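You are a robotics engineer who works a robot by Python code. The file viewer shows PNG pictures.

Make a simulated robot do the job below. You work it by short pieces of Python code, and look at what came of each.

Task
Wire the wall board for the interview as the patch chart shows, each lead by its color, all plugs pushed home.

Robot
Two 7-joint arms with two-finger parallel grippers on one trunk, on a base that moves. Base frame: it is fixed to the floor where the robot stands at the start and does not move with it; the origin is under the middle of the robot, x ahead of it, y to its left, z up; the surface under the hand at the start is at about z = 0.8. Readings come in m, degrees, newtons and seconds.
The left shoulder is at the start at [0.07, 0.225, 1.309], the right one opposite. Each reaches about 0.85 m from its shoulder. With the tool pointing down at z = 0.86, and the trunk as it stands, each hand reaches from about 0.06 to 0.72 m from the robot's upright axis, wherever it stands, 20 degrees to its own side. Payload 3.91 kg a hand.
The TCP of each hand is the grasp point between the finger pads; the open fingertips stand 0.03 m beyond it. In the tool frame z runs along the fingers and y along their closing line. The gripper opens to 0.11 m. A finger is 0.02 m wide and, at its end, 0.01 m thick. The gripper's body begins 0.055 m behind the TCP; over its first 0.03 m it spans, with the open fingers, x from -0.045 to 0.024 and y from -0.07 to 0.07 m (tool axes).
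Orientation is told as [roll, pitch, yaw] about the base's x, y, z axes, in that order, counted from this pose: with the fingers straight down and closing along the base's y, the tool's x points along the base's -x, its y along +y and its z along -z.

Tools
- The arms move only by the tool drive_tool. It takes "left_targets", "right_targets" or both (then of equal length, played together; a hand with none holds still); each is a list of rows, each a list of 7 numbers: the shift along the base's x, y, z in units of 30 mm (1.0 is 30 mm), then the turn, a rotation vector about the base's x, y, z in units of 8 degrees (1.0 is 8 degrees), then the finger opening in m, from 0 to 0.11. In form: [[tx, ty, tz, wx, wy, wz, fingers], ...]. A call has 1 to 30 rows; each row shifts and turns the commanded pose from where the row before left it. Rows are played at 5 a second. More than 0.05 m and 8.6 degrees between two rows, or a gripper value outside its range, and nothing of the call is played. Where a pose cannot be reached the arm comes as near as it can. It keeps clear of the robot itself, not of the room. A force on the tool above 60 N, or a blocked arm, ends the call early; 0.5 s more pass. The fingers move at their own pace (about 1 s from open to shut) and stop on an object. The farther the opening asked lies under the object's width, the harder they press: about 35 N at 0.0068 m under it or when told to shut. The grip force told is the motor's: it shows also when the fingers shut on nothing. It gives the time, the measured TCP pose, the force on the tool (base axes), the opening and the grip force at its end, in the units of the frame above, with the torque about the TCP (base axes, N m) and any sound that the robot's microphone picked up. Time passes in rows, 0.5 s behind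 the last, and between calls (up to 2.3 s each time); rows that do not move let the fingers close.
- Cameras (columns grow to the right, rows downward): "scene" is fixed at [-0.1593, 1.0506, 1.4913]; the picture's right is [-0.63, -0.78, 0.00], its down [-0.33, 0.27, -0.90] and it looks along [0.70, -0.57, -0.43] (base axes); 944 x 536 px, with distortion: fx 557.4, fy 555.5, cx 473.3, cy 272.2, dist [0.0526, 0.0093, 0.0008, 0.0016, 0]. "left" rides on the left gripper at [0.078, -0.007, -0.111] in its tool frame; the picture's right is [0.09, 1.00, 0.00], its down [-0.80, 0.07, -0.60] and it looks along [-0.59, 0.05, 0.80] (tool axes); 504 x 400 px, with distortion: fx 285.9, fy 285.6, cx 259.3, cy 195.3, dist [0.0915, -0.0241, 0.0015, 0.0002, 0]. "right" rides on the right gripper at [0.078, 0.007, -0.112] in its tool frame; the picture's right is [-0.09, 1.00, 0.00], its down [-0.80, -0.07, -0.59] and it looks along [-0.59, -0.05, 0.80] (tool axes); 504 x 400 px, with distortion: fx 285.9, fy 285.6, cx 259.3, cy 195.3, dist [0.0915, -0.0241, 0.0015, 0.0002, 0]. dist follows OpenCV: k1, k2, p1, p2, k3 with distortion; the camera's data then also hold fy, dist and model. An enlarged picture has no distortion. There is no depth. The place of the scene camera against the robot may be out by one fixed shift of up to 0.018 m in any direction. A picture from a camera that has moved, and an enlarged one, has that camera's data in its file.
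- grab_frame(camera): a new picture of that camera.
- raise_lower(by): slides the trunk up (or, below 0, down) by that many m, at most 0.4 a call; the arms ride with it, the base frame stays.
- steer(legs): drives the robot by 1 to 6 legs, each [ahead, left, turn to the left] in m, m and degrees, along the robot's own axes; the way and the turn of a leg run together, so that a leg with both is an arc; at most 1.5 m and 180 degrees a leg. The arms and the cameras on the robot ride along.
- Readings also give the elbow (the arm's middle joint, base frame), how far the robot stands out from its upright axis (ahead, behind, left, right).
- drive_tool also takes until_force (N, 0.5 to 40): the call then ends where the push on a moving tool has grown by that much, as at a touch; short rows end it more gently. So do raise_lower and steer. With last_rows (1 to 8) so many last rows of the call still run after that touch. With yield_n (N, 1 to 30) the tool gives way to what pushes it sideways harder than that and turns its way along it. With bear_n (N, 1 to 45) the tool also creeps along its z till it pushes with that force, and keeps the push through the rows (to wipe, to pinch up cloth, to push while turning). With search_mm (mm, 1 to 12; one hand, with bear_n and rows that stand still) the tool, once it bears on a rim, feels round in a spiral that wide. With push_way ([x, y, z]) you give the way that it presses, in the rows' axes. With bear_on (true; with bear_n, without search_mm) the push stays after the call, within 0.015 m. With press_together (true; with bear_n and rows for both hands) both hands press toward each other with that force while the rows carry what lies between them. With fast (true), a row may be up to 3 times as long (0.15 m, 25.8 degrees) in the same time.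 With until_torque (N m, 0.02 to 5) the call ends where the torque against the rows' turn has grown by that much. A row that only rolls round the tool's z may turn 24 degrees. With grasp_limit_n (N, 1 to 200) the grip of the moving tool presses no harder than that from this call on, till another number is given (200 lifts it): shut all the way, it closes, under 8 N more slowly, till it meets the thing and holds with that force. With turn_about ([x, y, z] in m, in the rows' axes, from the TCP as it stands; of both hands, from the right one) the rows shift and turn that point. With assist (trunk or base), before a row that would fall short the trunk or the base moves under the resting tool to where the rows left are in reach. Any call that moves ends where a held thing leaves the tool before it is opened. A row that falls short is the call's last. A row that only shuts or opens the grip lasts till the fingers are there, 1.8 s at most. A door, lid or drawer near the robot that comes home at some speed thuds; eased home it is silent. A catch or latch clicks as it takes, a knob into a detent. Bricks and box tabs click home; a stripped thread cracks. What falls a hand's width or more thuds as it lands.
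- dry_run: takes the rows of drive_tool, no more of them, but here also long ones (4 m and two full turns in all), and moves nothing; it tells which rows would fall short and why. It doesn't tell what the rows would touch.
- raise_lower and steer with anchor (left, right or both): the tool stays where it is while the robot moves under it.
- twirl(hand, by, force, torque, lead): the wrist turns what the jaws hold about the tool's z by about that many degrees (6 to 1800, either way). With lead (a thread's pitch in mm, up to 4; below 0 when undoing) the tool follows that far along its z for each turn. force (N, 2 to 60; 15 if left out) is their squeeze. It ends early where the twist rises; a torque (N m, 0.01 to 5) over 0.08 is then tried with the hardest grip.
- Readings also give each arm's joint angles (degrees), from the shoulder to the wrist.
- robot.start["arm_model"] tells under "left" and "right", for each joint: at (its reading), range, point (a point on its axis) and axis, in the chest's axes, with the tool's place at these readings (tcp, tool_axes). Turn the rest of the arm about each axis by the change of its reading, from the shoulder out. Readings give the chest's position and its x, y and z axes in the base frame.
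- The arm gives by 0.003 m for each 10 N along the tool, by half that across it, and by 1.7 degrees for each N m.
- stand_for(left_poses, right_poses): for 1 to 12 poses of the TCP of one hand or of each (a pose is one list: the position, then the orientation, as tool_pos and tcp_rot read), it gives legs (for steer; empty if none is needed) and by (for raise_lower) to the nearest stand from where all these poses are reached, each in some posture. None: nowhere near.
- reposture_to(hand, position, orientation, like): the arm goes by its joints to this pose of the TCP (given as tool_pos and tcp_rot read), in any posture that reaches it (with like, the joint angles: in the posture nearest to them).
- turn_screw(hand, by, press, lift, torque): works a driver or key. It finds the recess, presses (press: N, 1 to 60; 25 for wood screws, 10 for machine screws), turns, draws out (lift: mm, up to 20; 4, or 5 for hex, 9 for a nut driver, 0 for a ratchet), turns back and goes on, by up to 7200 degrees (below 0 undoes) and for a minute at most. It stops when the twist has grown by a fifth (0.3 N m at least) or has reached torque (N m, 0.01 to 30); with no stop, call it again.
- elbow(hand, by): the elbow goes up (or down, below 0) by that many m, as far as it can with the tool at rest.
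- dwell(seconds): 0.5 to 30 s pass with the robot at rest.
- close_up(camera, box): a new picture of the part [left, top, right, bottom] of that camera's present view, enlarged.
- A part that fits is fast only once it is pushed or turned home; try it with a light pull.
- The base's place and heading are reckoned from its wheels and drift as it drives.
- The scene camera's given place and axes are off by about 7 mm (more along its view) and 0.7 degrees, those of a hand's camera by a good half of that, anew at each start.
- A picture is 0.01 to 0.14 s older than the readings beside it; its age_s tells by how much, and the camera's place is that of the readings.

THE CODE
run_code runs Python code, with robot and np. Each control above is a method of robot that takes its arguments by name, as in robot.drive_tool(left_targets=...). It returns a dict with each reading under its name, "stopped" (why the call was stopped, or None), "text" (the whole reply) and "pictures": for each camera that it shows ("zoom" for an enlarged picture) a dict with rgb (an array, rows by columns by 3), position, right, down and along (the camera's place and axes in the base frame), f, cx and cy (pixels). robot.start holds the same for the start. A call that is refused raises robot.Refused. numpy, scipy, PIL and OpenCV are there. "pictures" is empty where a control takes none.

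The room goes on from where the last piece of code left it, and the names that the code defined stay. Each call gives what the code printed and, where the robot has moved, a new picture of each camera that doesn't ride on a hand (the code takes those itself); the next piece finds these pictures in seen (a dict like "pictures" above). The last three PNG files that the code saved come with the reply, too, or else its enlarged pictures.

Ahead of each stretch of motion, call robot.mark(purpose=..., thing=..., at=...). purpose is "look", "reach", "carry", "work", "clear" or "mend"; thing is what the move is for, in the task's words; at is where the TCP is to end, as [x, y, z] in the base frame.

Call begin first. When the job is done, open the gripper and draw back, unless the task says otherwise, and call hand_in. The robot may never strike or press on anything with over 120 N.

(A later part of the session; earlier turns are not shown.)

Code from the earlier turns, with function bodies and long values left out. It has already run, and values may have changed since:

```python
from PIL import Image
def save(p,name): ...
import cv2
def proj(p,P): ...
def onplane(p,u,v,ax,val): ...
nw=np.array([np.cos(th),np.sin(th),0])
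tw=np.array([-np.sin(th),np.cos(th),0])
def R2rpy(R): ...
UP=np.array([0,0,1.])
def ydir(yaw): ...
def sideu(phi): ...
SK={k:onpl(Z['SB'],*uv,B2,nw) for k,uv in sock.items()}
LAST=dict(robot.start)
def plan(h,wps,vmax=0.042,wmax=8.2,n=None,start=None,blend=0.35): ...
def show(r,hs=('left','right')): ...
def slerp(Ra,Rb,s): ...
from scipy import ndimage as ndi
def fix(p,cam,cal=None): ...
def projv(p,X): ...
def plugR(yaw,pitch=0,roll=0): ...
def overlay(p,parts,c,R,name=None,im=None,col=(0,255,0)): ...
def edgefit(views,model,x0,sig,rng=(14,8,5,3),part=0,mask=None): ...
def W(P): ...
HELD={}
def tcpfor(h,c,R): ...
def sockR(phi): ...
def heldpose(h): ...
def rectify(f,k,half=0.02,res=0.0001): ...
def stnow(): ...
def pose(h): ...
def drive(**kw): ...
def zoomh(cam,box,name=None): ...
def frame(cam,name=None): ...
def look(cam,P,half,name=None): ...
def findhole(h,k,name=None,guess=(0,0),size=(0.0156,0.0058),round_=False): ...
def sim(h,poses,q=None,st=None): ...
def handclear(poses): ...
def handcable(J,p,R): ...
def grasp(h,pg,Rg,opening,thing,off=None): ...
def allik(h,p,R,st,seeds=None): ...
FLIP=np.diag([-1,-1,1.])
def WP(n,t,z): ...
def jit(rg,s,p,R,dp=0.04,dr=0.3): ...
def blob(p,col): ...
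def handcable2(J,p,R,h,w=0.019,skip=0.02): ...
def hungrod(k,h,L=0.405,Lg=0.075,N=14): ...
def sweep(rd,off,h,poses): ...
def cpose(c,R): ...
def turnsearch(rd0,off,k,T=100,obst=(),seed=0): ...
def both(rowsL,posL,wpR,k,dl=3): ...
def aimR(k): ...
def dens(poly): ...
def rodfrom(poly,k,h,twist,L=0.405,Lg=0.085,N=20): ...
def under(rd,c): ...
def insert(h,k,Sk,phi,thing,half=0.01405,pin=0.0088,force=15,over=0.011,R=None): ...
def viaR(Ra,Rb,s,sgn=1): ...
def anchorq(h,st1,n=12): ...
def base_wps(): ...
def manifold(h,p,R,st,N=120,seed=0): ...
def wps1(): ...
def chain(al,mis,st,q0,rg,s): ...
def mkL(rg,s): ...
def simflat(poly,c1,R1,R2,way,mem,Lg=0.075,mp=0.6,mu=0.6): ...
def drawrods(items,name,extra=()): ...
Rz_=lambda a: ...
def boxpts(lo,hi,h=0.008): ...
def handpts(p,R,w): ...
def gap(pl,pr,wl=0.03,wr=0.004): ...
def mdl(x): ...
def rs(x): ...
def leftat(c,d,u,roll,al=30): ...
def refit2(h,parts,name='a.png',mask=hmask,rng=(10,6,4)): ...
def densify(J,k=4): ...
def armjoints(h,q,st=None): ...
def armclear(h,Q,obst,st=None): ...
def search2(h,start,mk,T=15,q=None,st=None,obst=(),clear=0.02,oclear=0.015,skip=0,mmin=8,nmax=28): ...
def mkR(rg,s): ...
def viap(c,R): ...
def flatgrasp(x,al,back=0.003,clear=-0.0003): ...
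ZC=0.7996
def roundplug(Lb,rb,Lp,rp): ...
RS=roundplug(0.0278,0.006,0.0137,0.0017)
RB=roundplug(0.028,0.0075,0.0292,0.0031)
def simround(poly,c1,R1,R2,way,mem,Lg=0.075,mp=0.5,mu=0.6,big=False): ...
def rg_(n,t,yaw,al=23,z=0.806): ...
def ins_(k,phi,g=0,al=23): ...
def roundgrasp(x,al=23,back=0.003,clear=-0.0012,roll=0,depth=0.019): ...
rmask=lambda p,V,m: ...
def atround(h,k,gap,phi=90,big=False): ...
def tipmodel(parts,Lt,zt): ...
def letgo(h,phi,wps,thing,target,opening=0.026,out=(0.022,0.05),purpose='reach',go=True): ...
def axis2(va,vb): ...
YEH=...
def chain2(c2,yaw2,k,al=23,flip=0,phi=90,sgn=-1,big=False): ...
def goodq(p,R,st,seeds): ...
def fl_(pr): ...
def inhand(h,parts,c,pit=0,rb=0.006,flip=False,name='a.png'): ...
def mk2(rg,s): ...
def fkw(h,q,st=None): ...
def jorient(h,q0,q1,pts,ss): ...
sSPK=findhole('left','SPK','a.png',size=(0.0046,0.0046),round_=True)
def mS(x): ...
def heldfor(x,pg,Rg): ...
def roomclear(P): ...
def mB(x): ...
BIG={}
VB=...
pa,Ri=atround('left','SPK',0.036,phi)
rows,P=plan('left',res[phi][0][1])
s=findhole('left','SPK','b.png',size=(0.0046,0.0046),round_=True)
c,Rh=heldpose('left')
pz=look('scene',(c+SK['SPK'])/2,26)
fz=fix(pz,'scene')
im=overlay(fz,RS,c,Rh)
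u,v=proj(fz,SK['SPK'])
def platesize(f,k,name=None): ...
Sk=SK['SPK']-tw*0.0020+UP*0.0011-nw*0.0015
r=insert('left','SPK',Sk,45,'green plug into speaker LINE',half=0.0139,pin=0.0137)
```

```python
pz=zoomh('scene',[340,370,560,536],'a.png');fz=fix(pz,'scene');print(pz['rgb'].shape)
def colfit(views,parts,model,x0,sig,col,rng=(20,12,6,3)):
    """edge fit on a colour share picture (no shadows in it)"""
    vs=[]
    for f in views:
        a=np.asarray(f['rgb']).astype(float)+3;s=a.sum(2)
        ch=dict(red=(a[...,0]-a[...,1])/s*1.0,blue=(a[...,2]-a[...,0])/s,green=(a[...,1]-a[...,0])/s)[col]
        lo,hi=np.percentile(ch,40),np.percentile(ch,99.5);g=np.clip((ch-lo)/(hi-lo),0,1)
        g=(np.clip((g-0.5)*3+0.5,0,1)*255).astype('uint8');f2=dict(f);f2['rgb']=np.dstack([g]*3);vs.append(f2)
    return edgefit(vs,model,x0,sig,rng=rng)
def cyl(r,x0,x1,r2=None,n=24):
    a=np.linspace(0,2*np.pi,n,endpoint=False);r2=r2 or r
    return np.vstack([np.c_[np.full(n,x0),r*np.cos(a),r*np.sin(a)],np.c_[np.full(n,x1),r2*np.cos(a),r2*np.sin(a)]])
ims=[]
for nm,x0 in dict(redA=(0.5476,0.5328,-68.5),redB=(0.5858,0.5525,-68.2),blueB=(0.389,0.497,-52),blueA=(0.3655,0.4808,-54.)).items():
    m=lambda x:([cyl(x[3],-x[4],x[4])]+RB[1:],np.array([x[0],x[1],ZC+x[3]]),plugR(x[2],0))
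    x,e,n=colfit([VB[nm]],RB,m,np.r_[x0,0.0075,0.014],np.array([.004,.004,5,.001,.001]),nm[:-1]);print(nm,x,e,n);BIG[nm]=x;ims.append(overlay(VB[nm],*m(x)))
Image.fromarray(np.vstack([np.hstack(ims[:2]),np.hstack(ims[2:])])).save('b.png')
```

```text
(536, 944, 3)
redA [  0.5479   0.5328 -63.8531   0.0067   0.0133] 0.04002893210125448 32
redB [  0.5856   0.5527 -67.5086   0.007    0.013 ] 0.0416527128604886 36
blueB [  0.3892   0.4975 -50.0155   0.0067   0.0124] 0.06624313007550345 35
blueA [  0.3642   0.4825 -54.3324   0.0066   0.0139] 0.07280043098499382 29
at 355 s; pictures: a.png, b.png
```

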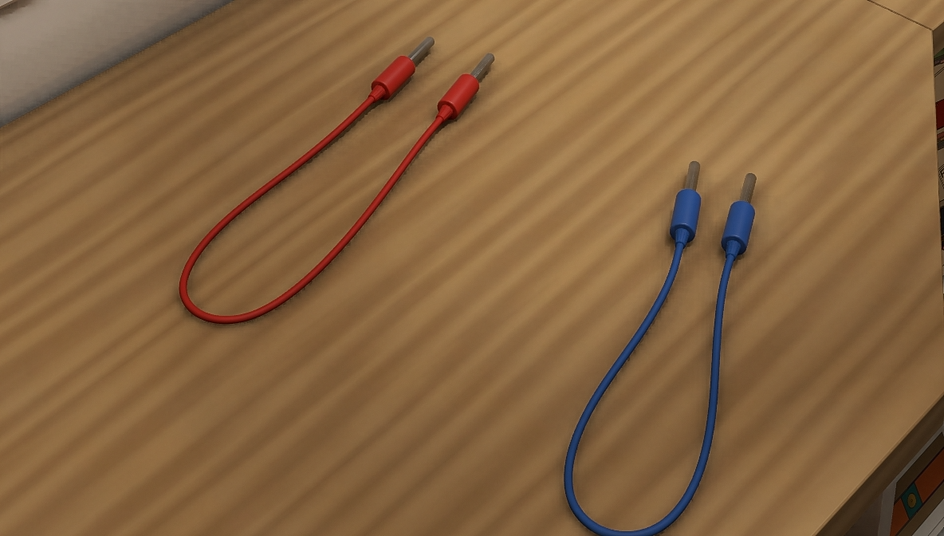

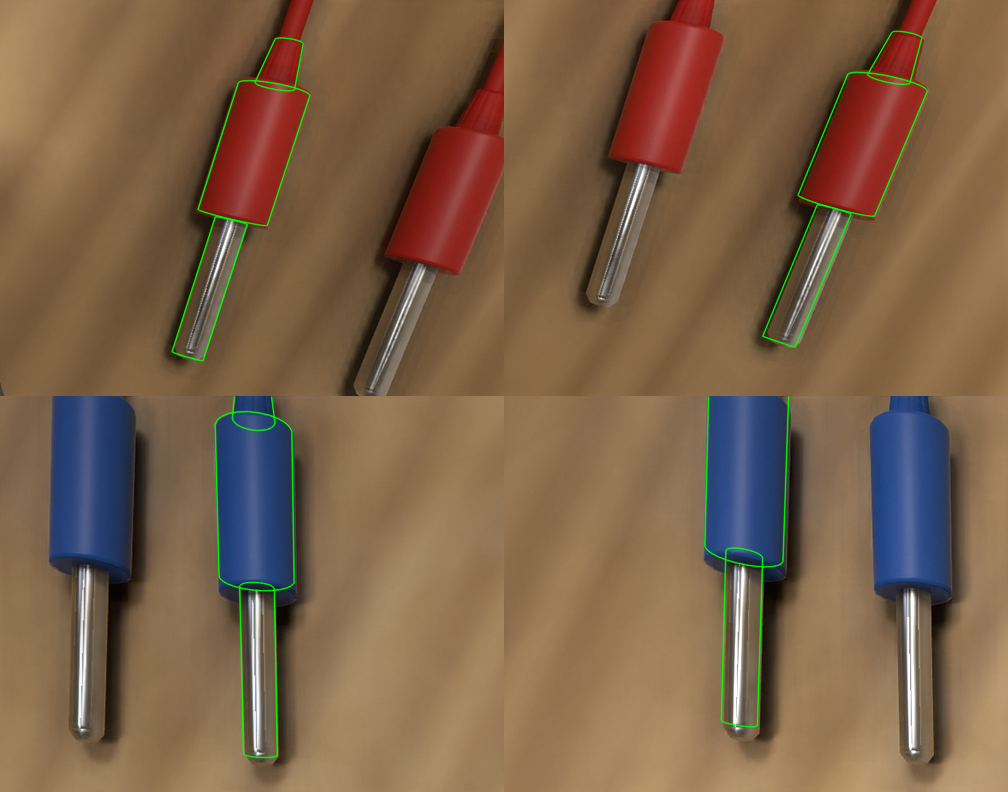

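```python
def poly(f,uv): return np.array([onplane(f,u,v,2,ZC+0.002) for u,v in uv])
RED=poly(fz,[(442,118),(410,160),(370,212),(330,258),(290,296),(255,315),(225,320),(195,312),(183,288),(193,256),(225,221),(275,183),(325,144),(372,100)])  # A -> B
BLU=poly(fz,[(733,257),(722,300),(716,360),(712,420),(700,472),(675,516),(630,535),(590,524),(569,485),(577,436),(606,384),(645,325),(672,277),(681,244)])
for P_ in(RED,BLU):print(np.linalg.norm(np.diff(P_,axis=0),axis=1).sum(),W(P_[[0,6,-1]]).round(3))
items=[]
for nm,oth,pl in(('redA','redB',RED),('redB','redA',RED[::-1])):
    c1=np.r_[BIG[nm][:2],ZC+0.0075];R1=plugR(BIG[nm][2]);R2=plugR(BIG[oth][2])
    pl=pl.copy();pl[0]=c1-R1[:,0]*0.023;pl[-1]=np.r_[BIG[oth][:2],ZC+0.0075]-R2[:,0]*0.023
    ce=SK['GUEST']-nw*0.08;Re=sockR(90)
    way=[(c1+UP*0.06-tw*0.02,slerp(R1,Re,0.12)),((c1+ce)/2+UP*0.06,slerp(R1,Re,0.6)),(ce,Re),(SK['GUEST']-nw*0.014,Re)]
    for mem in(0.0,0.3):
        rd=simround(pl,c1,R1,R2,way,mem,big=True);c,R=rd.plug();print(nm,mem,W(c).round(3),np.degrees(np.arctan2(R[1,0],R[0,0])).round(),np.degrees(np.arcsin(R[2,0])).round());items.append((f'{nm} {mem}',rd))
drawrods(items,'a.png',[BLU])
```

```text
0.4100420009221592 [[0.625 0.456 0.802]
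 [0.593 0.643 0.802]
 [0.667 0.473 0.802]]
0.4036824173668996 [[0.431 0.433 0.802]
 [0.361 0.603 0.802]
 [0.458 0.444 0.802]]
redA 0.0 [0.67  0.477 0.807] 80.0 1.0
redA 0.3 [0.671 0.475 0.807] 77.0 0.0
redB 0.0 [0.623 0.461 0.807] 87.0 1.0
redB 0.3 [0.62  0.462 0.807] 115.0 0.0
at 355 s; pictures: a.png
```

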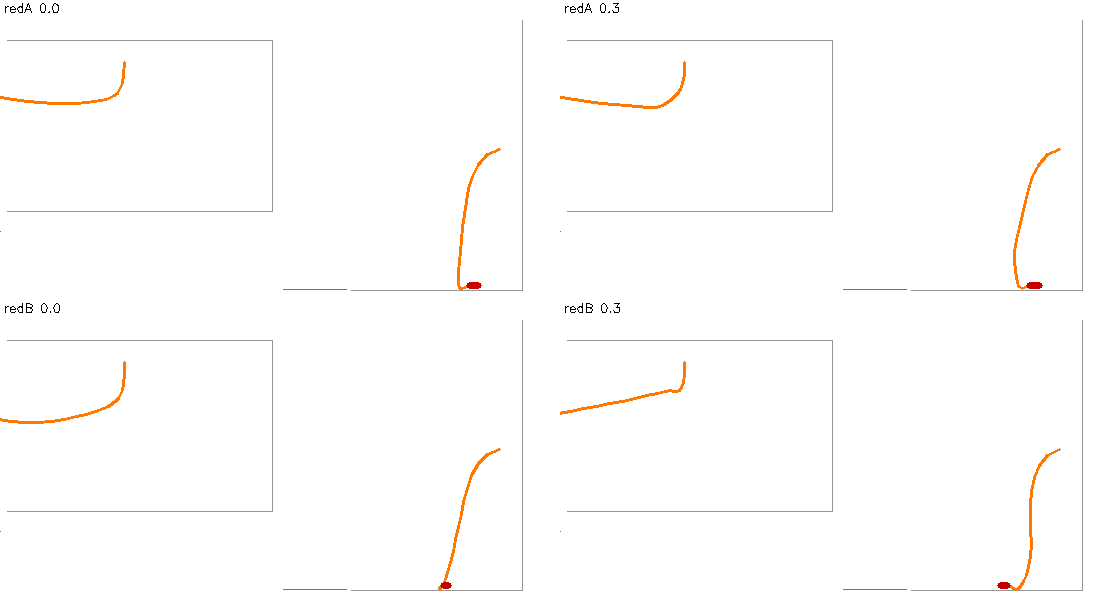

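```python
pz=zoomh('scene',[470,130,650,290],'a.png');fz=fix(pz,'scene');print(pz['rgb'].shape)
xR=np.r_[BIG['redB'][:2],ZC+0.0075,BIG['redB'][2],0,0]
for nm,x in(('A',np.r_[WP(0.62,0.46,ZC+0.0075),100,0,0]),('B',np.r_[WP(0.67,0.476,ZC+0.0075),79,0,0])):
    pg,Rg=roundgrasp(x,28,back=0.0025,clear=0.0003);print(nm,allik('left',pg,Rg@FLIP,stnow())[:3],handclear([(pg,Rg@FLIP)]))
pg,Rg=roundgrasp(xR,23,back=0.0025,clear=0.0003);d=ydir(xR[3]);pre=pg+UP*0.04+d*0.008;print(allik('left',pg,Rg,stnow())[:3],handclear([(pg,Rg)]),Rg.T@(xR[:3]-pg))
GRH=np.array([SK['SPK']-nw*0.04,WP(0.68,0.063,1.205),WP(0.655,0.065,1.16),WP(0.63,0.07,1.09),WP(0.61,0.09,1.03),WP(0.62,0.13,1.0),WP(0.67,0.165,1.02),SK['CUE']-nw*0.04])
tp,tR=pose('left');u=sideu(45);st0=(tp-nw*0.022+u*0.05,tR)
def mk(rg,s):
    a=jit(rg,s,WP(0.64,0.28,1.17),slerp(tR,Rg,0.35),0.02,0.2);b=jit(rg,s,pre+UP*0.08-tw*0.02-nw*0.005,slerp(tR,Rg,0.85),0.012,0.12)
    return [(*a,0.03),(*b,0.03),(pre,Rg,0.03)]
o=search2('left',st0,mk,15,obst=[GRH,YEH],oclear=0.04,clear=0.035,nmax=26,j2w=0.3)
rows,P=plan('left',[(*st0,0.03)]+o[0][1]);Q,e,m=sim('left',P)
for q,mm,(p,R) in zip(Q,m,P):print(np.degrees(q).round().astype(int),int(mm),W(p).round(3),handcable(GRH,p,R),handclear([(p,R)])['boxes'][0])
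im=np.ascontiguousarray(pz['rgb']).copy();cv2.polylines(im,[np.round(projv(fz,GRH)).astype(np.int32)],False,(255,0,0));Image.fromarray(im).save('a.png')
```

```text
(536, 944, 3)
A [(36, [-9, 33, 24, 80, -33, -79, -66]), (34, [-9, 30, 24, 81, -20, -80, -79]), (23, [46, 73, -82, 74, -61, -29, 14])] {'counter': (0.061, 0), 'boxes': (0.09, 0), 'rail': (0.086, 0), 'wall': (0.116, 0)}
B [(50, [-7, 39, 20, 74, -33, -65, -82]), (45, [-7, 43, 16, 73, -38, -62, -73]), (36, [44, 74, -80, 71, -47, -27, -14])] {'counter': (0.061, 0), 'boxes': (0.089, 0), 'rail': (0.048, 0), 'wall': (0.078, 0)}
[(23, [29, 39, 68, 25, -42, -87, -93]), (22, [57, 60, -112, 25, -42, 58, 11]), (21, [29, 40, 67, 23, -44, -86, -91])] {'counter': (0.069, 0), 'boxes': (0.178, 0), 'rail': (0.047, 0), 'wall': (0.077, 0)} [-0.0023  0.      0.0272]
265 tried; score n err margin room cable q
-13.3 15 0.0001 13.7 0.04 0.128 [  75.   70. -127.   43.  -39.   52.   18.] j2max 108.0
-13.3 15 0.0001 11.5 0.036 0.127 [  75.   70. -125.   43.  -40.   52.   17.] j2max 107.0
-13.3 15 0.0002 12.1 0.043 0.127 [  75.   70. -126.   43.  -40.   52.   17.] j2max 108.0
[115  87 -95 116 -55  17 -26] 27 [0.711 0.094 1.245] [0.089 0.149 0.135] 0.045
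[117  92 -93 116 -61  20 -27] 23 [0.695 0.127 1.259] [0.125 0.184 0.172] 0.062
[117  97 -93 116 -63  21 -27] 20 [0.686 0.163 1.239] [0.138 0.201 0.185] 0.042
[116 101 -94 115 -66  22 -27] 18 [0.677 0.198 1.219] [0.15  0.224 0.198] 0.038
[115 105 -94 112 -68  23 -28] 16 [0.669 0.233 1.198] [0.168 0.251 0.216] 0.045
[113 107 -95 109 -70  23 -28] 14 [0.663 0.266 1.173] [0.19  0.278 0.235] 0.064
[111 108 -97 105 -70  23 -27] 13 [0.659 0.297 1.145] [0.214 0.281 0.253] 0.061
[ 109  107 -100   99  -70   23  -25] 13 [0.657 0.325 1.115] [0.22  0.284 0.267] 0.06
[ 107  105 -104   94  -69   24  -23] 14 [0.657 0.348 1.082] [0.214 0.288 0.258] 0.076
[ 106  102 -108   87  -67   25  -19] 16 [0.659 0.37  1.049] [0.214 0.295 0.251] 0.085
[ 103   97 -113   79  -65   28  -16] 19 [0.662 0.39  1.016] [0.223 0.307 0.252] 0.084
[ 100   92 -118   71  -61   33  -11] 22 [0.664 0.411 0.983] [0.242 0.324 0.26 ] 0.103
[  95   85 -124   62  -55   40   -3] 23 [0.665 0.431 0.948] [0.266 0.343 0.273] 0.122
[  86   77 -127   53  -46   47    7] 19 [0.665 0.445 0.909] [0.285 0.358 0.284] 0.134
[  79   73 -127   47  -41   50   15] 19 [0.665 0.454 0.883] [0.294 0.366 0.288] 0.147
[  75   70 -127   43  -39   52   18] 20 [0.665 0.457 0.871] [0.299 0.37  0.291] 0.155
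at 355 s; pictures: a.png
```

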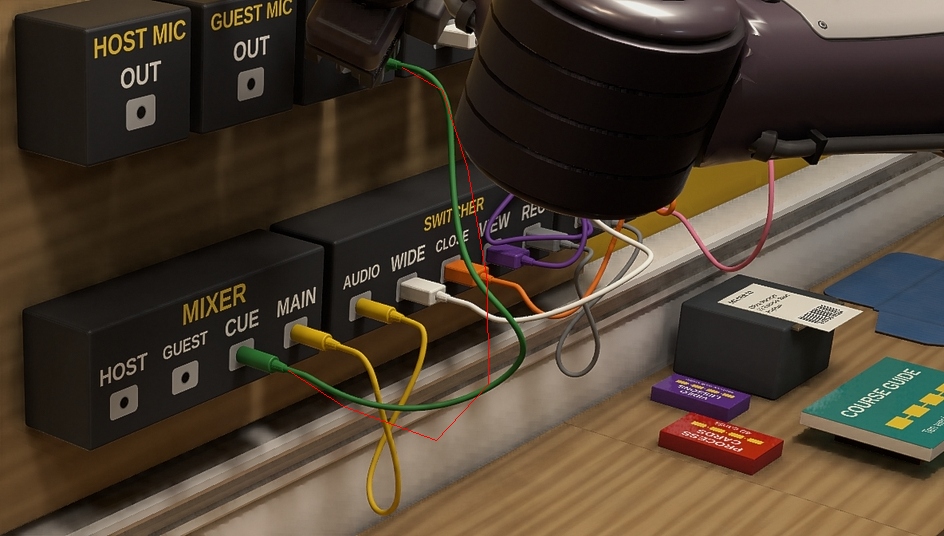

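```python
wps=[(o[0][1][0][0]-nw*0.012,*o[0][1][0][1:])]+o[0][1][1:]
r=letgo('left',45,wps,('green plug in speaker LINE','red plug'),pre,opening=0.03)
print('target',pre,R2rpy(Rg))
fl=fix(look('left',xR[:3],60),'left');frame('left','b.png')
x,e,n=edgefit([fl],mB,np.r_[xR[:2],xR[3],0.01],np.array([.004,.004,3,.01]),rng=(20,12,8,5,3));print(x,e,n);overlay(fl,*mB(x),'a.png')
look('scene',(SK['SPK']+SK['CUE'])/2,110,'c.png')
```

```text
16 0.0001 13.0 every row is in reach {}
stopped: None t 360.0
left [0.5863, 0.5559, 0.8721] [0.0, -22.6, -67.7] F [-0.6, -0.2, 0.1] M [0.02, 0.0, 0.03] w 0.0294 0.1 q [75.2, 72.4, -122.1, 45.9, -44.5, 48.5, 13.5] el [0.3587, 0.4461, 1.2712]
  >> left joints allow a turn about the tool's z of: [200.0, -190.0]
target [0.5838 0.5571 0.8712] [  0.     -23.     -67.5086]
[  0.587    0.5538 -69.1561   0.0101] 0.6171809673116264 51
at 360 s; pictures: scene, b.png, a.png, c.png
```

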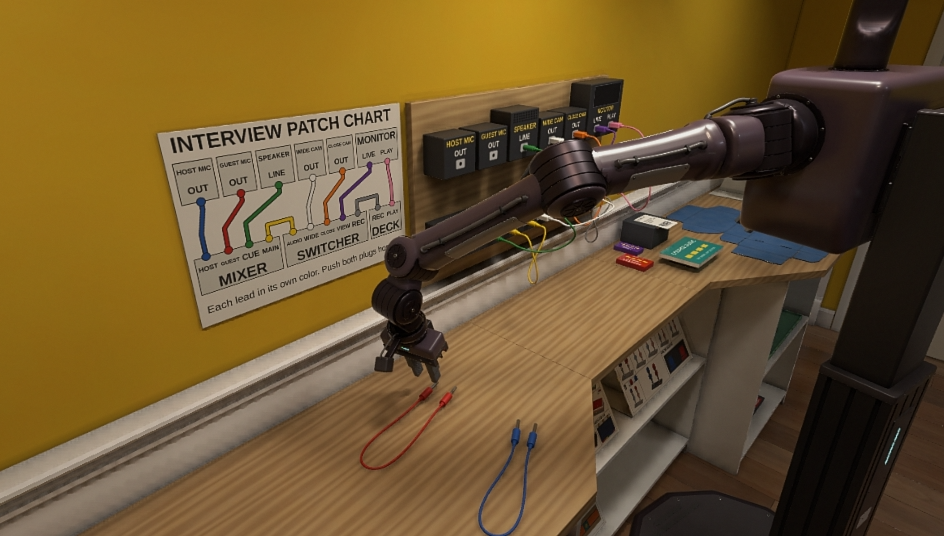

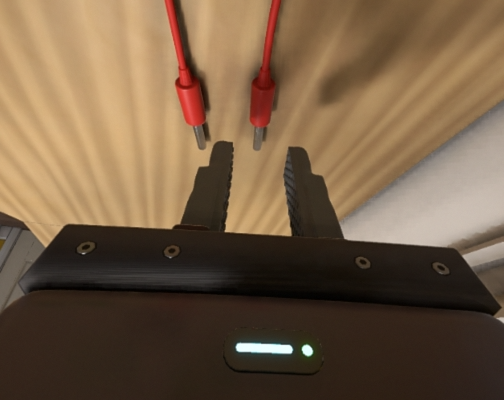

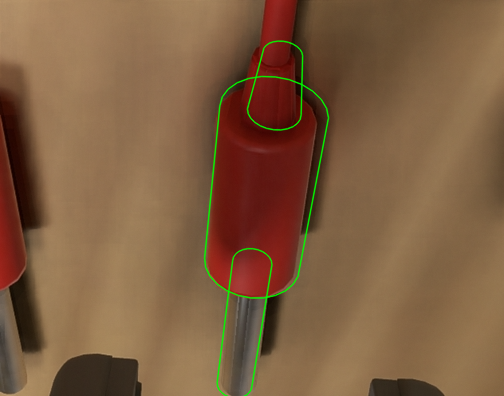

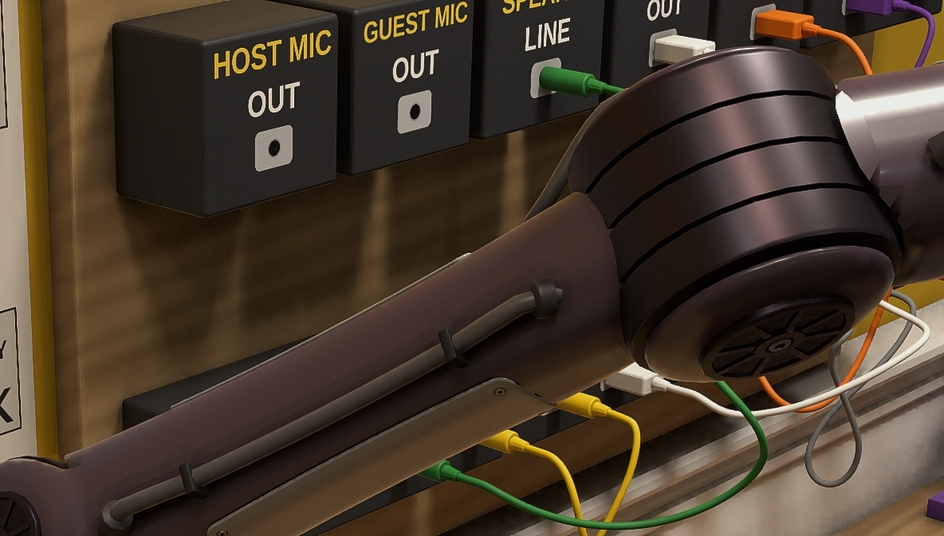

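```python
def colimg(f,col):
    a=np.asarray(f['rgb']).astype(float)+2
    if col=='red': g=((a[...,0]-a[...,1])/(a[...,0]+a[...,1])-0.2)/0.2
    else: g=((a[...,2]-a[...,0])/(a[...,0]+a[...,2])+0.15)/0.3
    f2=dict(f);f2['rgb']=np.dstack([(np.clip(g,0,1)*255).astype('uint8')]*3);return f2
ims=[]
for nm,f,x0 in(('redB',fl,[0.587,0.5538,-68.5]),('redB',VB['redB'],BIG['redB'][:3]),('redA',VB['redA'],BIG['redA'][:3]),('blueB',VB['blueB'],BIG['blueB'][:3])):
    m=lambda x:([cyl(x[3],-x[4],x[4])]+RB[1:],np.array([x[0],x[1],ZC+x[3]]),plugR(x[2],0));fc=colimg(f,nm[:-1])
    x,e,n=edgefit([fc],m,np.r_[x0,0.007,0.014],np.array([.004,.004,5,.001,.001]),rng=(14,8,5,3));print(nm,x,e,n);ims.append(overlay(f,*m(x)))
    if f is fl:xx=x;ims[-1]=np.hstack([ims[-1],overlay(fc,*m(x))])
Image.fromarray(ims[0]).save('a.png');Image.fromarray(np.hstack(ims[1:])).save('b.png')
```

```text
redB [  0.587    0.5526 -67.8977   0.0068   0.0143] 0.4783221853486074 60
redB [  0.5853   0.5528 -67.6234   0.0073   0.0134] 0.1035907049960402 35
redA [  0.5474   0.5328 -63.5769   0.0071   0.0136] 0.10806183590584087 32
blueB [  0.3894   0.4974 -50.0528   0.0069   0.0124] 0.056963424414304006 34
at 360 s; pictures: a.png, b.png
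```

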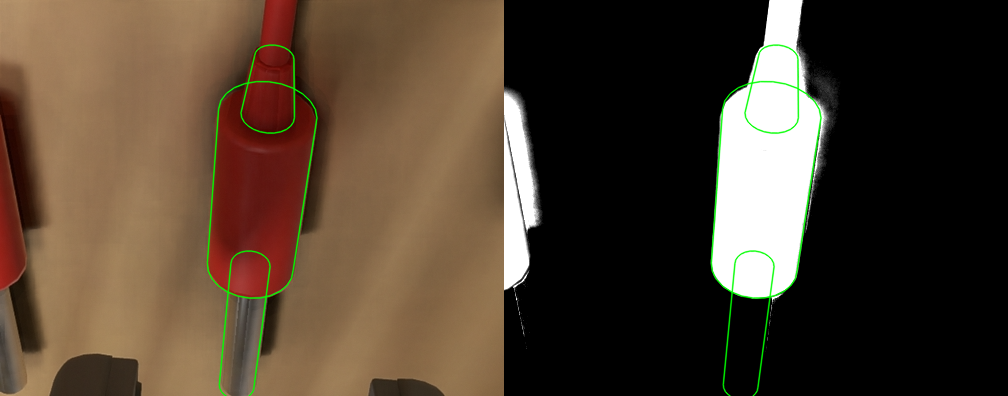

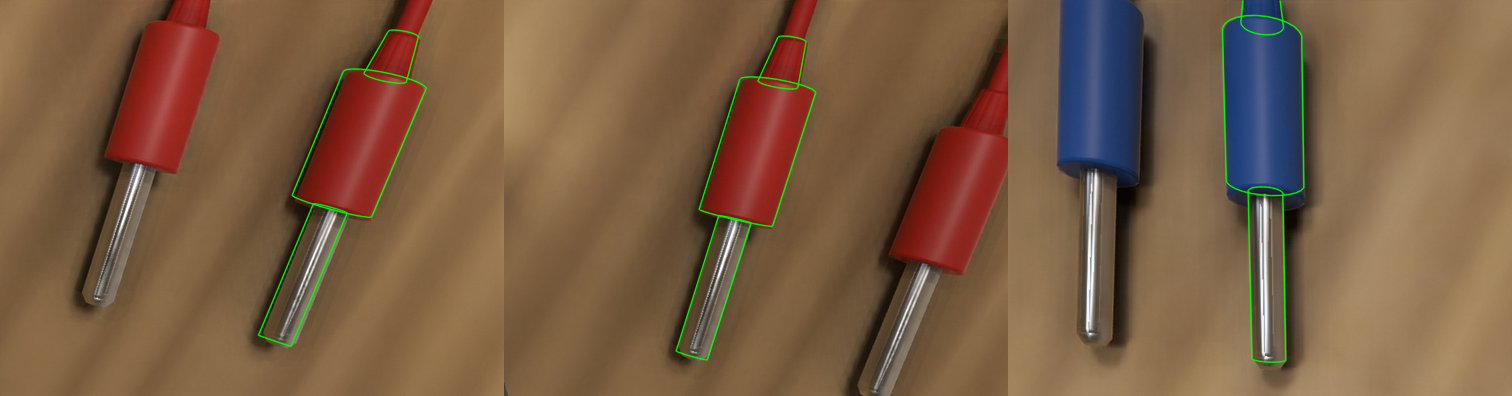

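```python
RB=[cyl(0.007,-0.0139,0.0139),cyl(0.0031,0.0139,0.0436),cyl(0.0024,-0.023,-0.0139,0.0037)]
def mB(x): return RB,np.array([x[0],x[1],ZC+0.007+0.014*abs(np.sin(np.radians(x[3])))]),plugR(x[2],x[3])
bmask=lambda p,V,m:abs(V[0])>0.0135 and abs(V[1])<0.0056
xR=np.r_[xx[0],xx[1],ZC+0.007,xx[2],0,0]
pg,Rg=roundgrasp(xR,23,back=0.0025,clear=0.0002)
r=grasp('left',pg,Rg,0.03,'red plug')
fl,fs=inhand('left',RB,xR[:3],0,0.007)
```

```text
stopped: None t 362.1
left [0.5828, 0.5649, 0.8319] [0.0, -23.0, -67.5] F [-0.7, 0.6, 0.4] M [0.05, -0.01, 0.01] w 0.0127 35.2 q [62.4, 65.9, -118.8, 35.2, -34.3, 55.1, 18.8] el [0.377, 0.4318, 1.2368]
  >> left joints allow a turn about the tool's z of: [220.0, -170.0]
target [0.5821 0.5645 0.8311] [ -0.     -23.     -67.8977] est [0.5824 0.5646 0.8312]
in hand [0.0006 0.0003] 0.45 25 low finger 0.0003
alpha 23.015428736593552 [-0.0028  0.0003  0.0279]
at 362 s; pictures: scene, a.png, b.png
```

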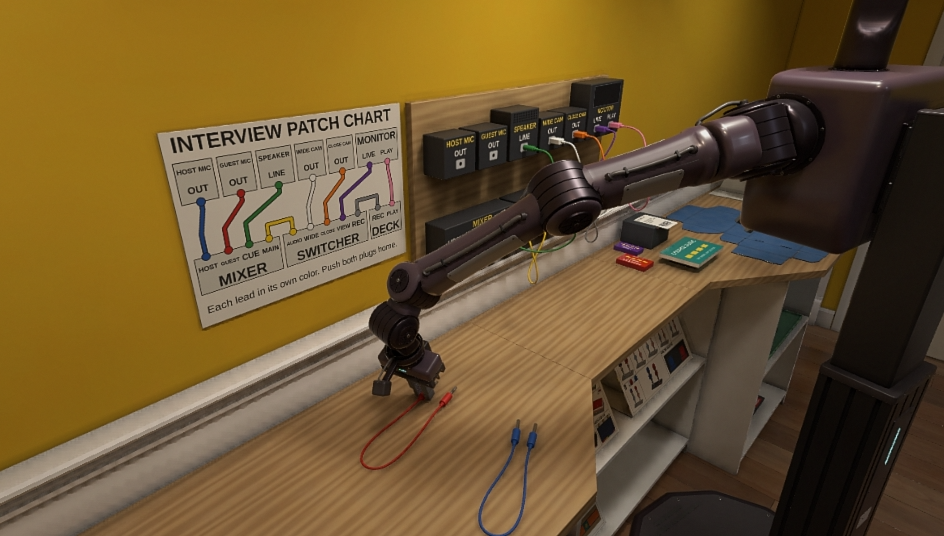

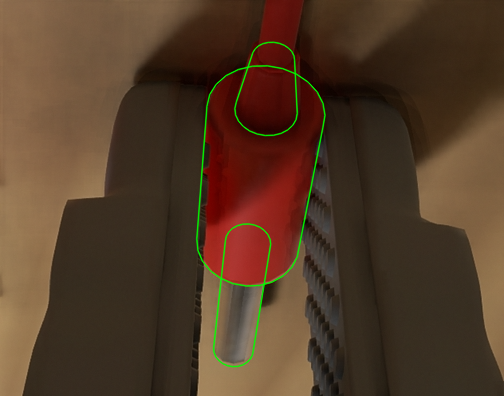

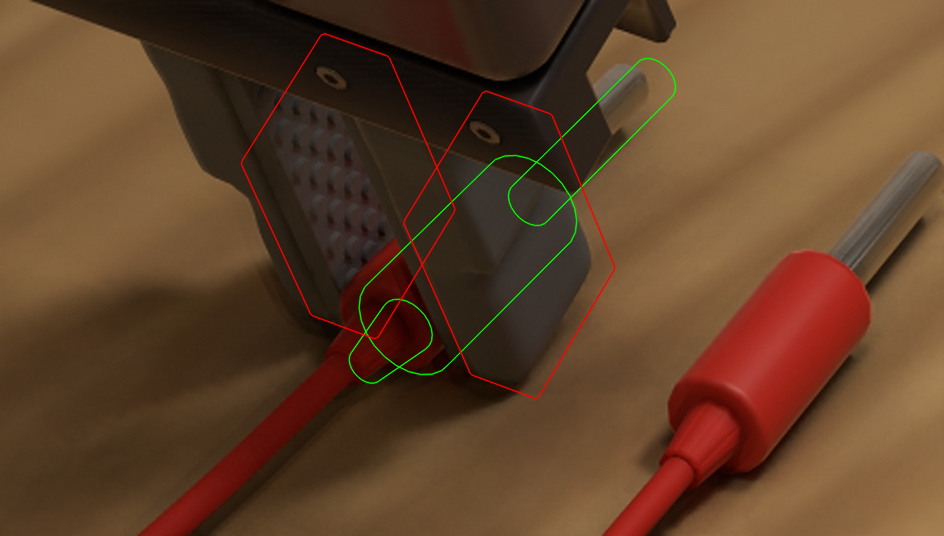

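```python
def atround(h,k,gap,phi=90,big=False): return tcpfor(h,SK[k]-nw*(gap+0.0139+(0.0297 if big else 0.0137)),sockR(phi))
p0,R0=pose('left');pa,Ri=atround('left','GUEST',0.022,90,True);print(allik('left',pa,Ri,stnow())[:3])
GRH=np.array([SK['SPK']-nw*0.04,WP(0.68,0.063,1.205),WP(0.66,0.065,1.16),WP(0.645,0.07,1.10),WP(0.60,0.08,1.05),WP(0.59,0.11,1.02),WP(0.62,0.15,1.01),WP(0.67,0.168,1.025),SK['CUE']-nw*0.04])
q0=np.radians(LAST['left_joint angles']);q1=np.radians([-15,55,16,75,-60,55,110])
pts=[p0+UP*0.055-tw*0.015-nw*0.003,WP(0.652,0.41,0.945),WP(0.648,0.35,0.995),pa-nw*0.015+tw*0.04-UP*0.006]
v=jorient('left',q0,q1,pts,[0.1,0.35,0.6,0.87])
def mk(rg,s):
    return [(*jit(rg,s,p,slerp(R,slerp(R0,Ri,f),0.5),dp,dr),0) for (p,R),f,dp,dr in zip(v,(0.1,0.38,0.65,0.92),(.004,.01,.01,.004),(.06,.15,.15,.05))]+[(pa,Ri,0)]
o=search2('left',(p0,R0),mk,15,obst=[GRH],oclear=0.04,clear=0.035,skip=1,nmax=24,j2w=0.6)
rows,P=plan('left',o[0][1]);Q,e,m=sim('left',P)
for q,mm,(p,R) in zip(Q,m,P):print(np.degrees(q).round().astype(int),int(mm),W(p).round(3),W(R@HELD['left'][1][:,0]).round(2),W(p+R@HELD['left'][0]+R@HELD['left'][1][:,0]*0.0436).round(3))
print(robot.dry_run(left_targets=rows)['text'],handclear(P[1:]))
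```

```text
[(33, [-22, 61, 15, 78, -50, 64, 112]), (32, [-34, 69, 11, 83, -14, 68, 137]), (28, [-20, 60, 16, 77, -55, 63, 109])]
[  58.   75. -104.   42.  -38.   62.   28.] [ 0.23 -0.57 -0.79]
[ 36.  84. -70.  55. -46.  65.  51.] [ 0.28 -0.72 -0.63]
[ 13.  87. -40.  65. -55.  67.  74.] [ 0.21 -0.84 -0.51]
[-16.  71.   4.  67. -62.  72.  98.] [ 0.32 -0.94 -0.09]
297 tried; score n err margin room cable q
-9.0 16 0.0003 11.7 0.05 0.13 [-12.  56.  18.  72. -72.  57.  98.] j2max 88.0
-18.2 16 0.0003 0.0 0.048 0.13 [ -7.  52.  21.  68. -82.  51.  91.] j2max 78.0
-18.3 16 0.0003 0.0 0.047 0.13 [ -7.  52.  21.  68. -82.  51.  91.] j2max 79.0
[  63   66 -119   34  -36   59   20] 28 [0.663 0.461 0.845] [ 0.27 -0.96  0.05] [0.679 0.405 0.823]
[  66   68 -119   35  -40   64   22] 28 [0.661 0.453 0.872] [ 0.36 -0.92  0.14] [0.681 0.396 0.856]
[  68   70 -118   37  -44   67   25] 29 [0.659 0.443 0.894] [ 0.45 -0.87  0.21] [0.683 0.387 0.882]
[  69   72 -116   39  -49   70   29] 30 [0.657 0.432 0.91 ] [ 0.54 -0.8   0.25] [0.686 0.378 0.901]
[  70   74 -113   41  -53   71   33] 31 [0.655 0.421 0.926] [ 0.63 -0.72  0.28] [0.688 0.368 0.92 ]
[  68   76 -108   44  -56   71   39] 27 [0.653 0.408 0.941] [ 0.71 -0.64  0.29] [0.691 0.359 0.937]
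[  64   79 -100   49  -58   71   45] 26 [0.651 0.394 0.954] [ 0.78 -0.55  0.29] [0.693 0.348 0.951]
[ 52  83 -85  55 -55  70  57] 29 [0.65  0.379 0.967] [ 0.85 -0.45  0.27] [0.695 0.337 0.964]
[ 23  88 -57  64 -38  71  79] 43 [0.649 0.364 0.978] [ 0.9  -0.36  0.24] [0.697 0.325 0.976]
[-10  85 -18  65 -48  71  79] 36 [0.649 0.349 0.99 ] [ 0.94 -0.28  0.21] [0.699 0.312 0.988]
[-11  82 -13  64 -54  72  81] 29 [0.65  0.334 1.   ] [ 0.96 -0.22  0.17] [0.702 0.3   0.999]
[ -9  79 -12  64 -56  75  86] 27 [0.653 0.32  1.01 ] [ 0.98 -0.17  0.13] [0.706 0.287 1.009]
[ -8  76 -11  64 -59  77  90] 24 [0.656 0.306 1.019] [ 0.99 -0.13  0.09] [0.71  0.274 1.019]
[ -9  70  -2  65 -66  74  92] 18 [0.661 0.287 1.029] [ 1.   -0.09  0.04] [0.716 0.258 1.029]
[-11  60  13  69 -72  62  94] 11 [0.669 0.262 1.033] [ 1.   -0.03  0.01] [0.725 0.236 1.033]
[-12  56  18  72 -72  57  98] 11 [0.673 0.251 1.035] [ 1.  0. -0.] [0.73  0.226 1.035]
every row is in reach {'counter': (0.096, 0), 'boxes': (0.062, 14), 'rail': (0.05, 0), 'wall': (0.08, 0)}
at 362 s; pictures: scene
```

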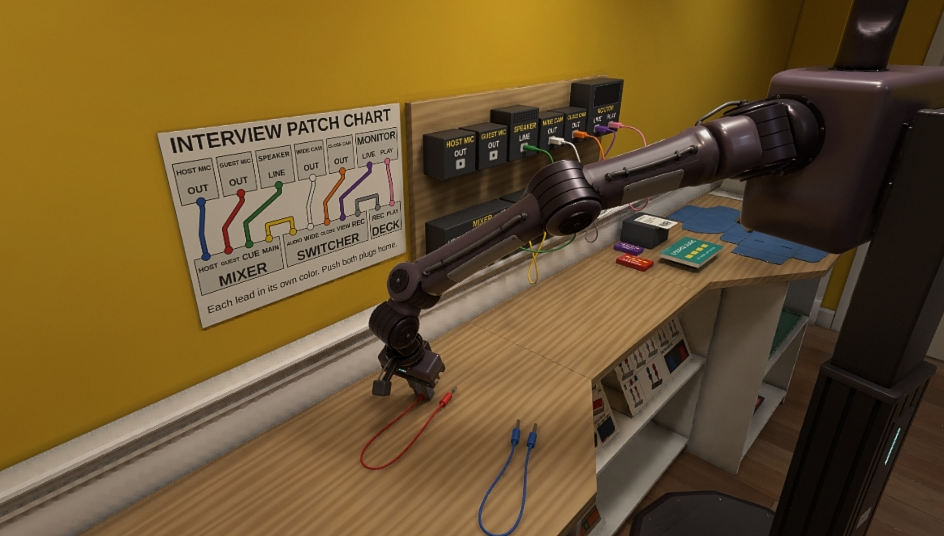

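```python
rows,P=plan('left',o[1][1]);t=robot.dry_run(left_targets=rows)['text'];print(len(rows),t,handclear(P[1:]),max(W(p+R@HELD['left'][0]+R@HELD['left'][1][:,0]*0.0436)[0] for p,R in P))
if 'every row' in t:
    robot.mark(purpose='carry',thing='red plug to mixer GUEST',at=[float(a) for a in pa])
    r=drive(left_targets=rows);show(r,('left',));print('target',pa,R2rpy(Ri))
    refit2('left',RB,mask=bmask)
    s=findhole('left','GUEST','b.png',size=(0.0074,0.0074),round_=True)
    frame('left','c.png');c,Rh=heldpose('left');print(W(c-s['mid']),W(Rh[:,0]))
```

```text
16 every row is in reach {'counter': (0.102, 0), 'boxes': (0.062, 14), 'rail': (0.048, 0), 'wall': (0.078, 0)} 0.7299489898785377
stopped: None t 366.5
left [0.626, 0.3549, 1.0361] [-89.9, 0.0, 32.0] F [-0.3, 0.3, -0.6] M [0.02, 0.02, 0.01] w 0.0127 34.8 q [-12.3, 55.2, 19.5, 71.7, -74.1, 56.2, 96.9] el [0.2395, 0.4198, 1.1409]
  >> left joints allow a turn about the tool's z of: [350.0, -80.0]
target [0.6246 0.3541 1.0348] [-90.       0.      32.1434]
in hand [-0.0007  0.      0.001   0.0174] 0.33 25 [-0.0035  0.0003  0.0289]
kept [-0.0029  0.0002  0.0279]
hole t,z mm -1.7 -0.4 score 0.98
[-0.0648  0.0021  0.0005] [ 1.     -0.0037 -0.0031]
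at 367 s; pictures: scene, a.png, b.png, c.png
```

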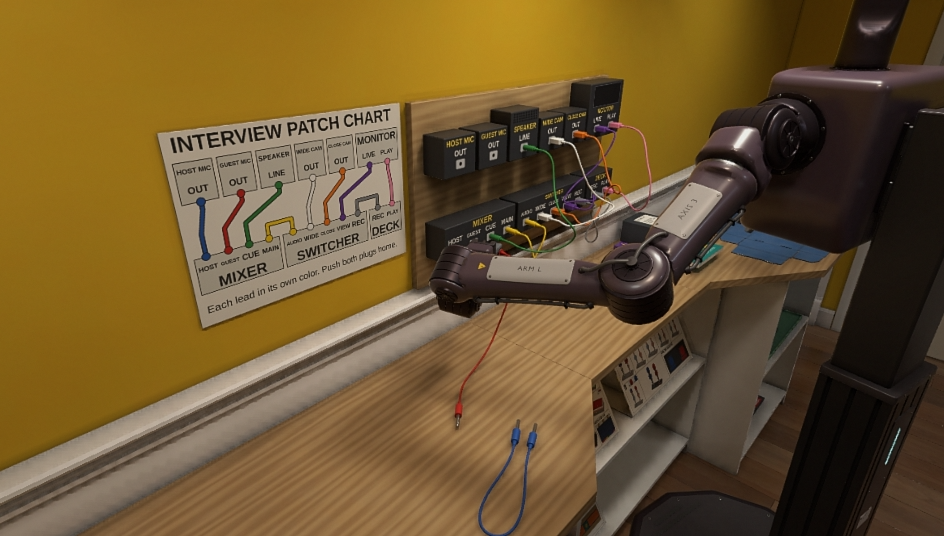

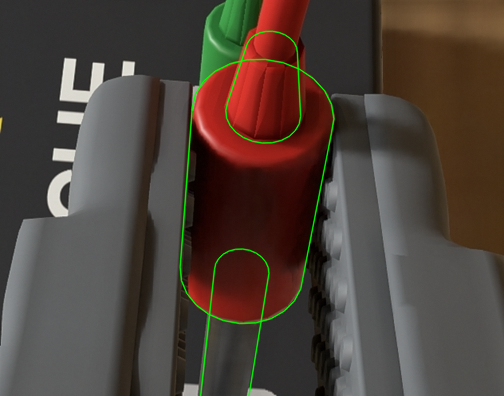

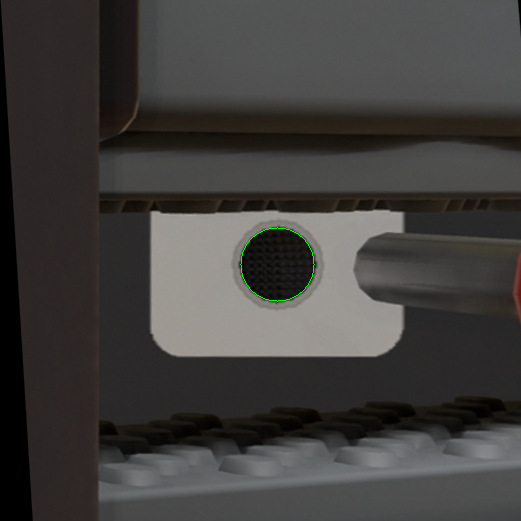

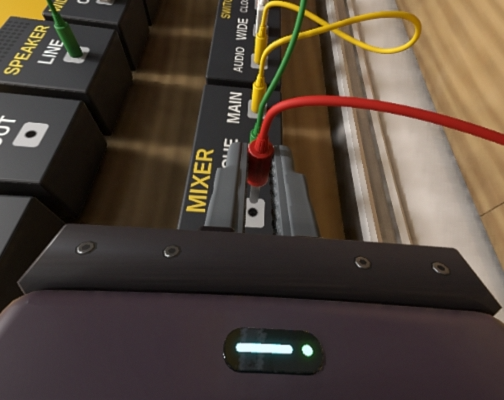

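```python
sGM=findhole('left','GUESTMIC','a.png',size=(0.0074,0.0074),round_=True);platesize(sGM['f'],'GUESTMIC')
r=insert('left','GUEST',s['mid']+tw*0.0006,90,'red plug into mixer GUEST',half=0.0139,pin=0.0297)
look('left',SK['GUEST']-nw*0.015,60,'b.png');look('scene',SK['GUEST'],60,'c.png')
```

```text
hole t,z mm -2.6 1.3 score 0.98
plate 253.12 182.97 mid -2.41 0.92 cam [-0.1976  0.1587 -0.1716]
stopped: stopped in row 23 (left hand): the force on the tool changed by as much as was asked; the commanded pose now lies on the row's line, as far along as the tool got t 371.5
left [0.6753, 0.3608, 1.0348] [-90.2, 0.0, 32.2] F [-6.4, 2.0, 2.3] M [-0.06, -0.09, -0.1] w 0.0127 34.8 q [4.4, 60.3, -1.5, 61.6, -65.9, 62.4, 100.5] el [0.2901, 0.4256, 1.1622]
  >> left joints allow a turn about the tool's z of: [360.0, -80.0] | heard: snap | stopped in row 23 (left hand): the force on the tool changed by as much as was asked; the commanded pose now lies on the row's line, as far along as the tool got
rel [-0.0138 -0.0004  0.0007] home at -0.0139 F [-6.0017  2.99    2.3   ]
at 372 s; pictures: scene, a.png, b.png, c.png
```

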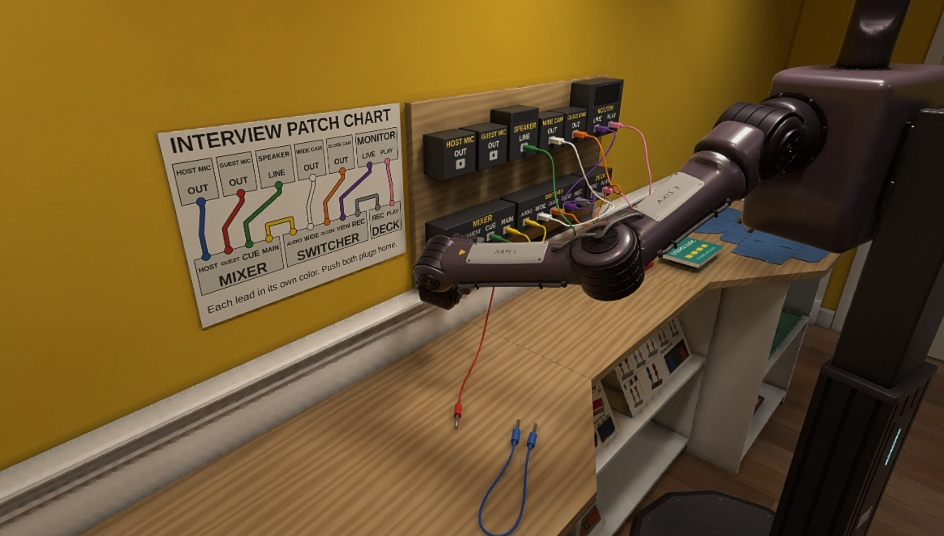

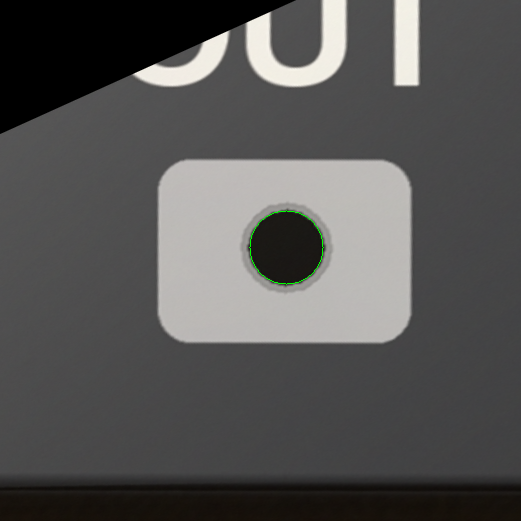

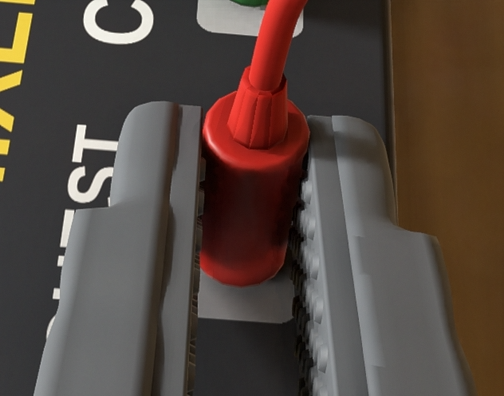

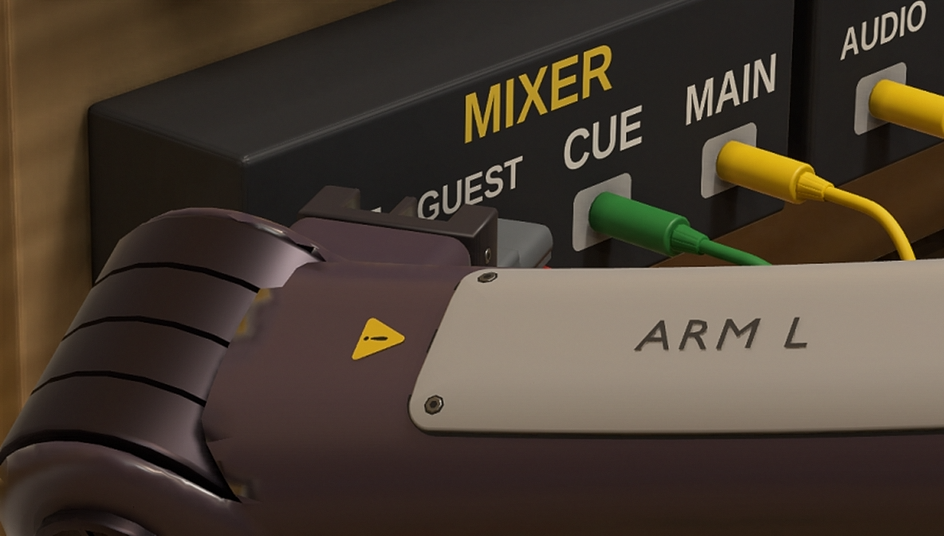

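```python
p=zoomh('scene',[418,392,498,437],'a.png');fs=fix(p,'scene')
g=colimg(fs,'red')['rgb'][...,0]>128;er=ndi.binary_opening(g,iterations=12);ys,xs=np.nonzero(er);c=onplane(fs,xs.mean(),ys.mean(),2,ZC+0.007);print(c)
best=None
for y0 in(125,135,145):
    x,e,n=edgefit([colimg(fs,'red')],mB,np.r_[c[:2],y0,0.01],np.array([.003,.003,10,.01]));print(x,e,n)
    if best is None or e<best[1]:best=(x,e)
x=best[0];overlay(fs,*mB(x),'a.png');xR=np.r_[x[:2],ZC+0.007,x[2],0,0];print(W(xR[:3]))
```

```text
[0.5159 0.5297 0.8066]
[  0.5159   0.5271 128.1252   0.0101] 1.9221803698781148 26
[  0.5148   0.5308 137.8549   0.01  ] 0.6098240815655971 31
[  0.5152   0.5304 138.1195   0.0099] 0.7503209324421698 31
[0.5924 0.4424 0.8066]
at 372 s; pictures: a.png
```

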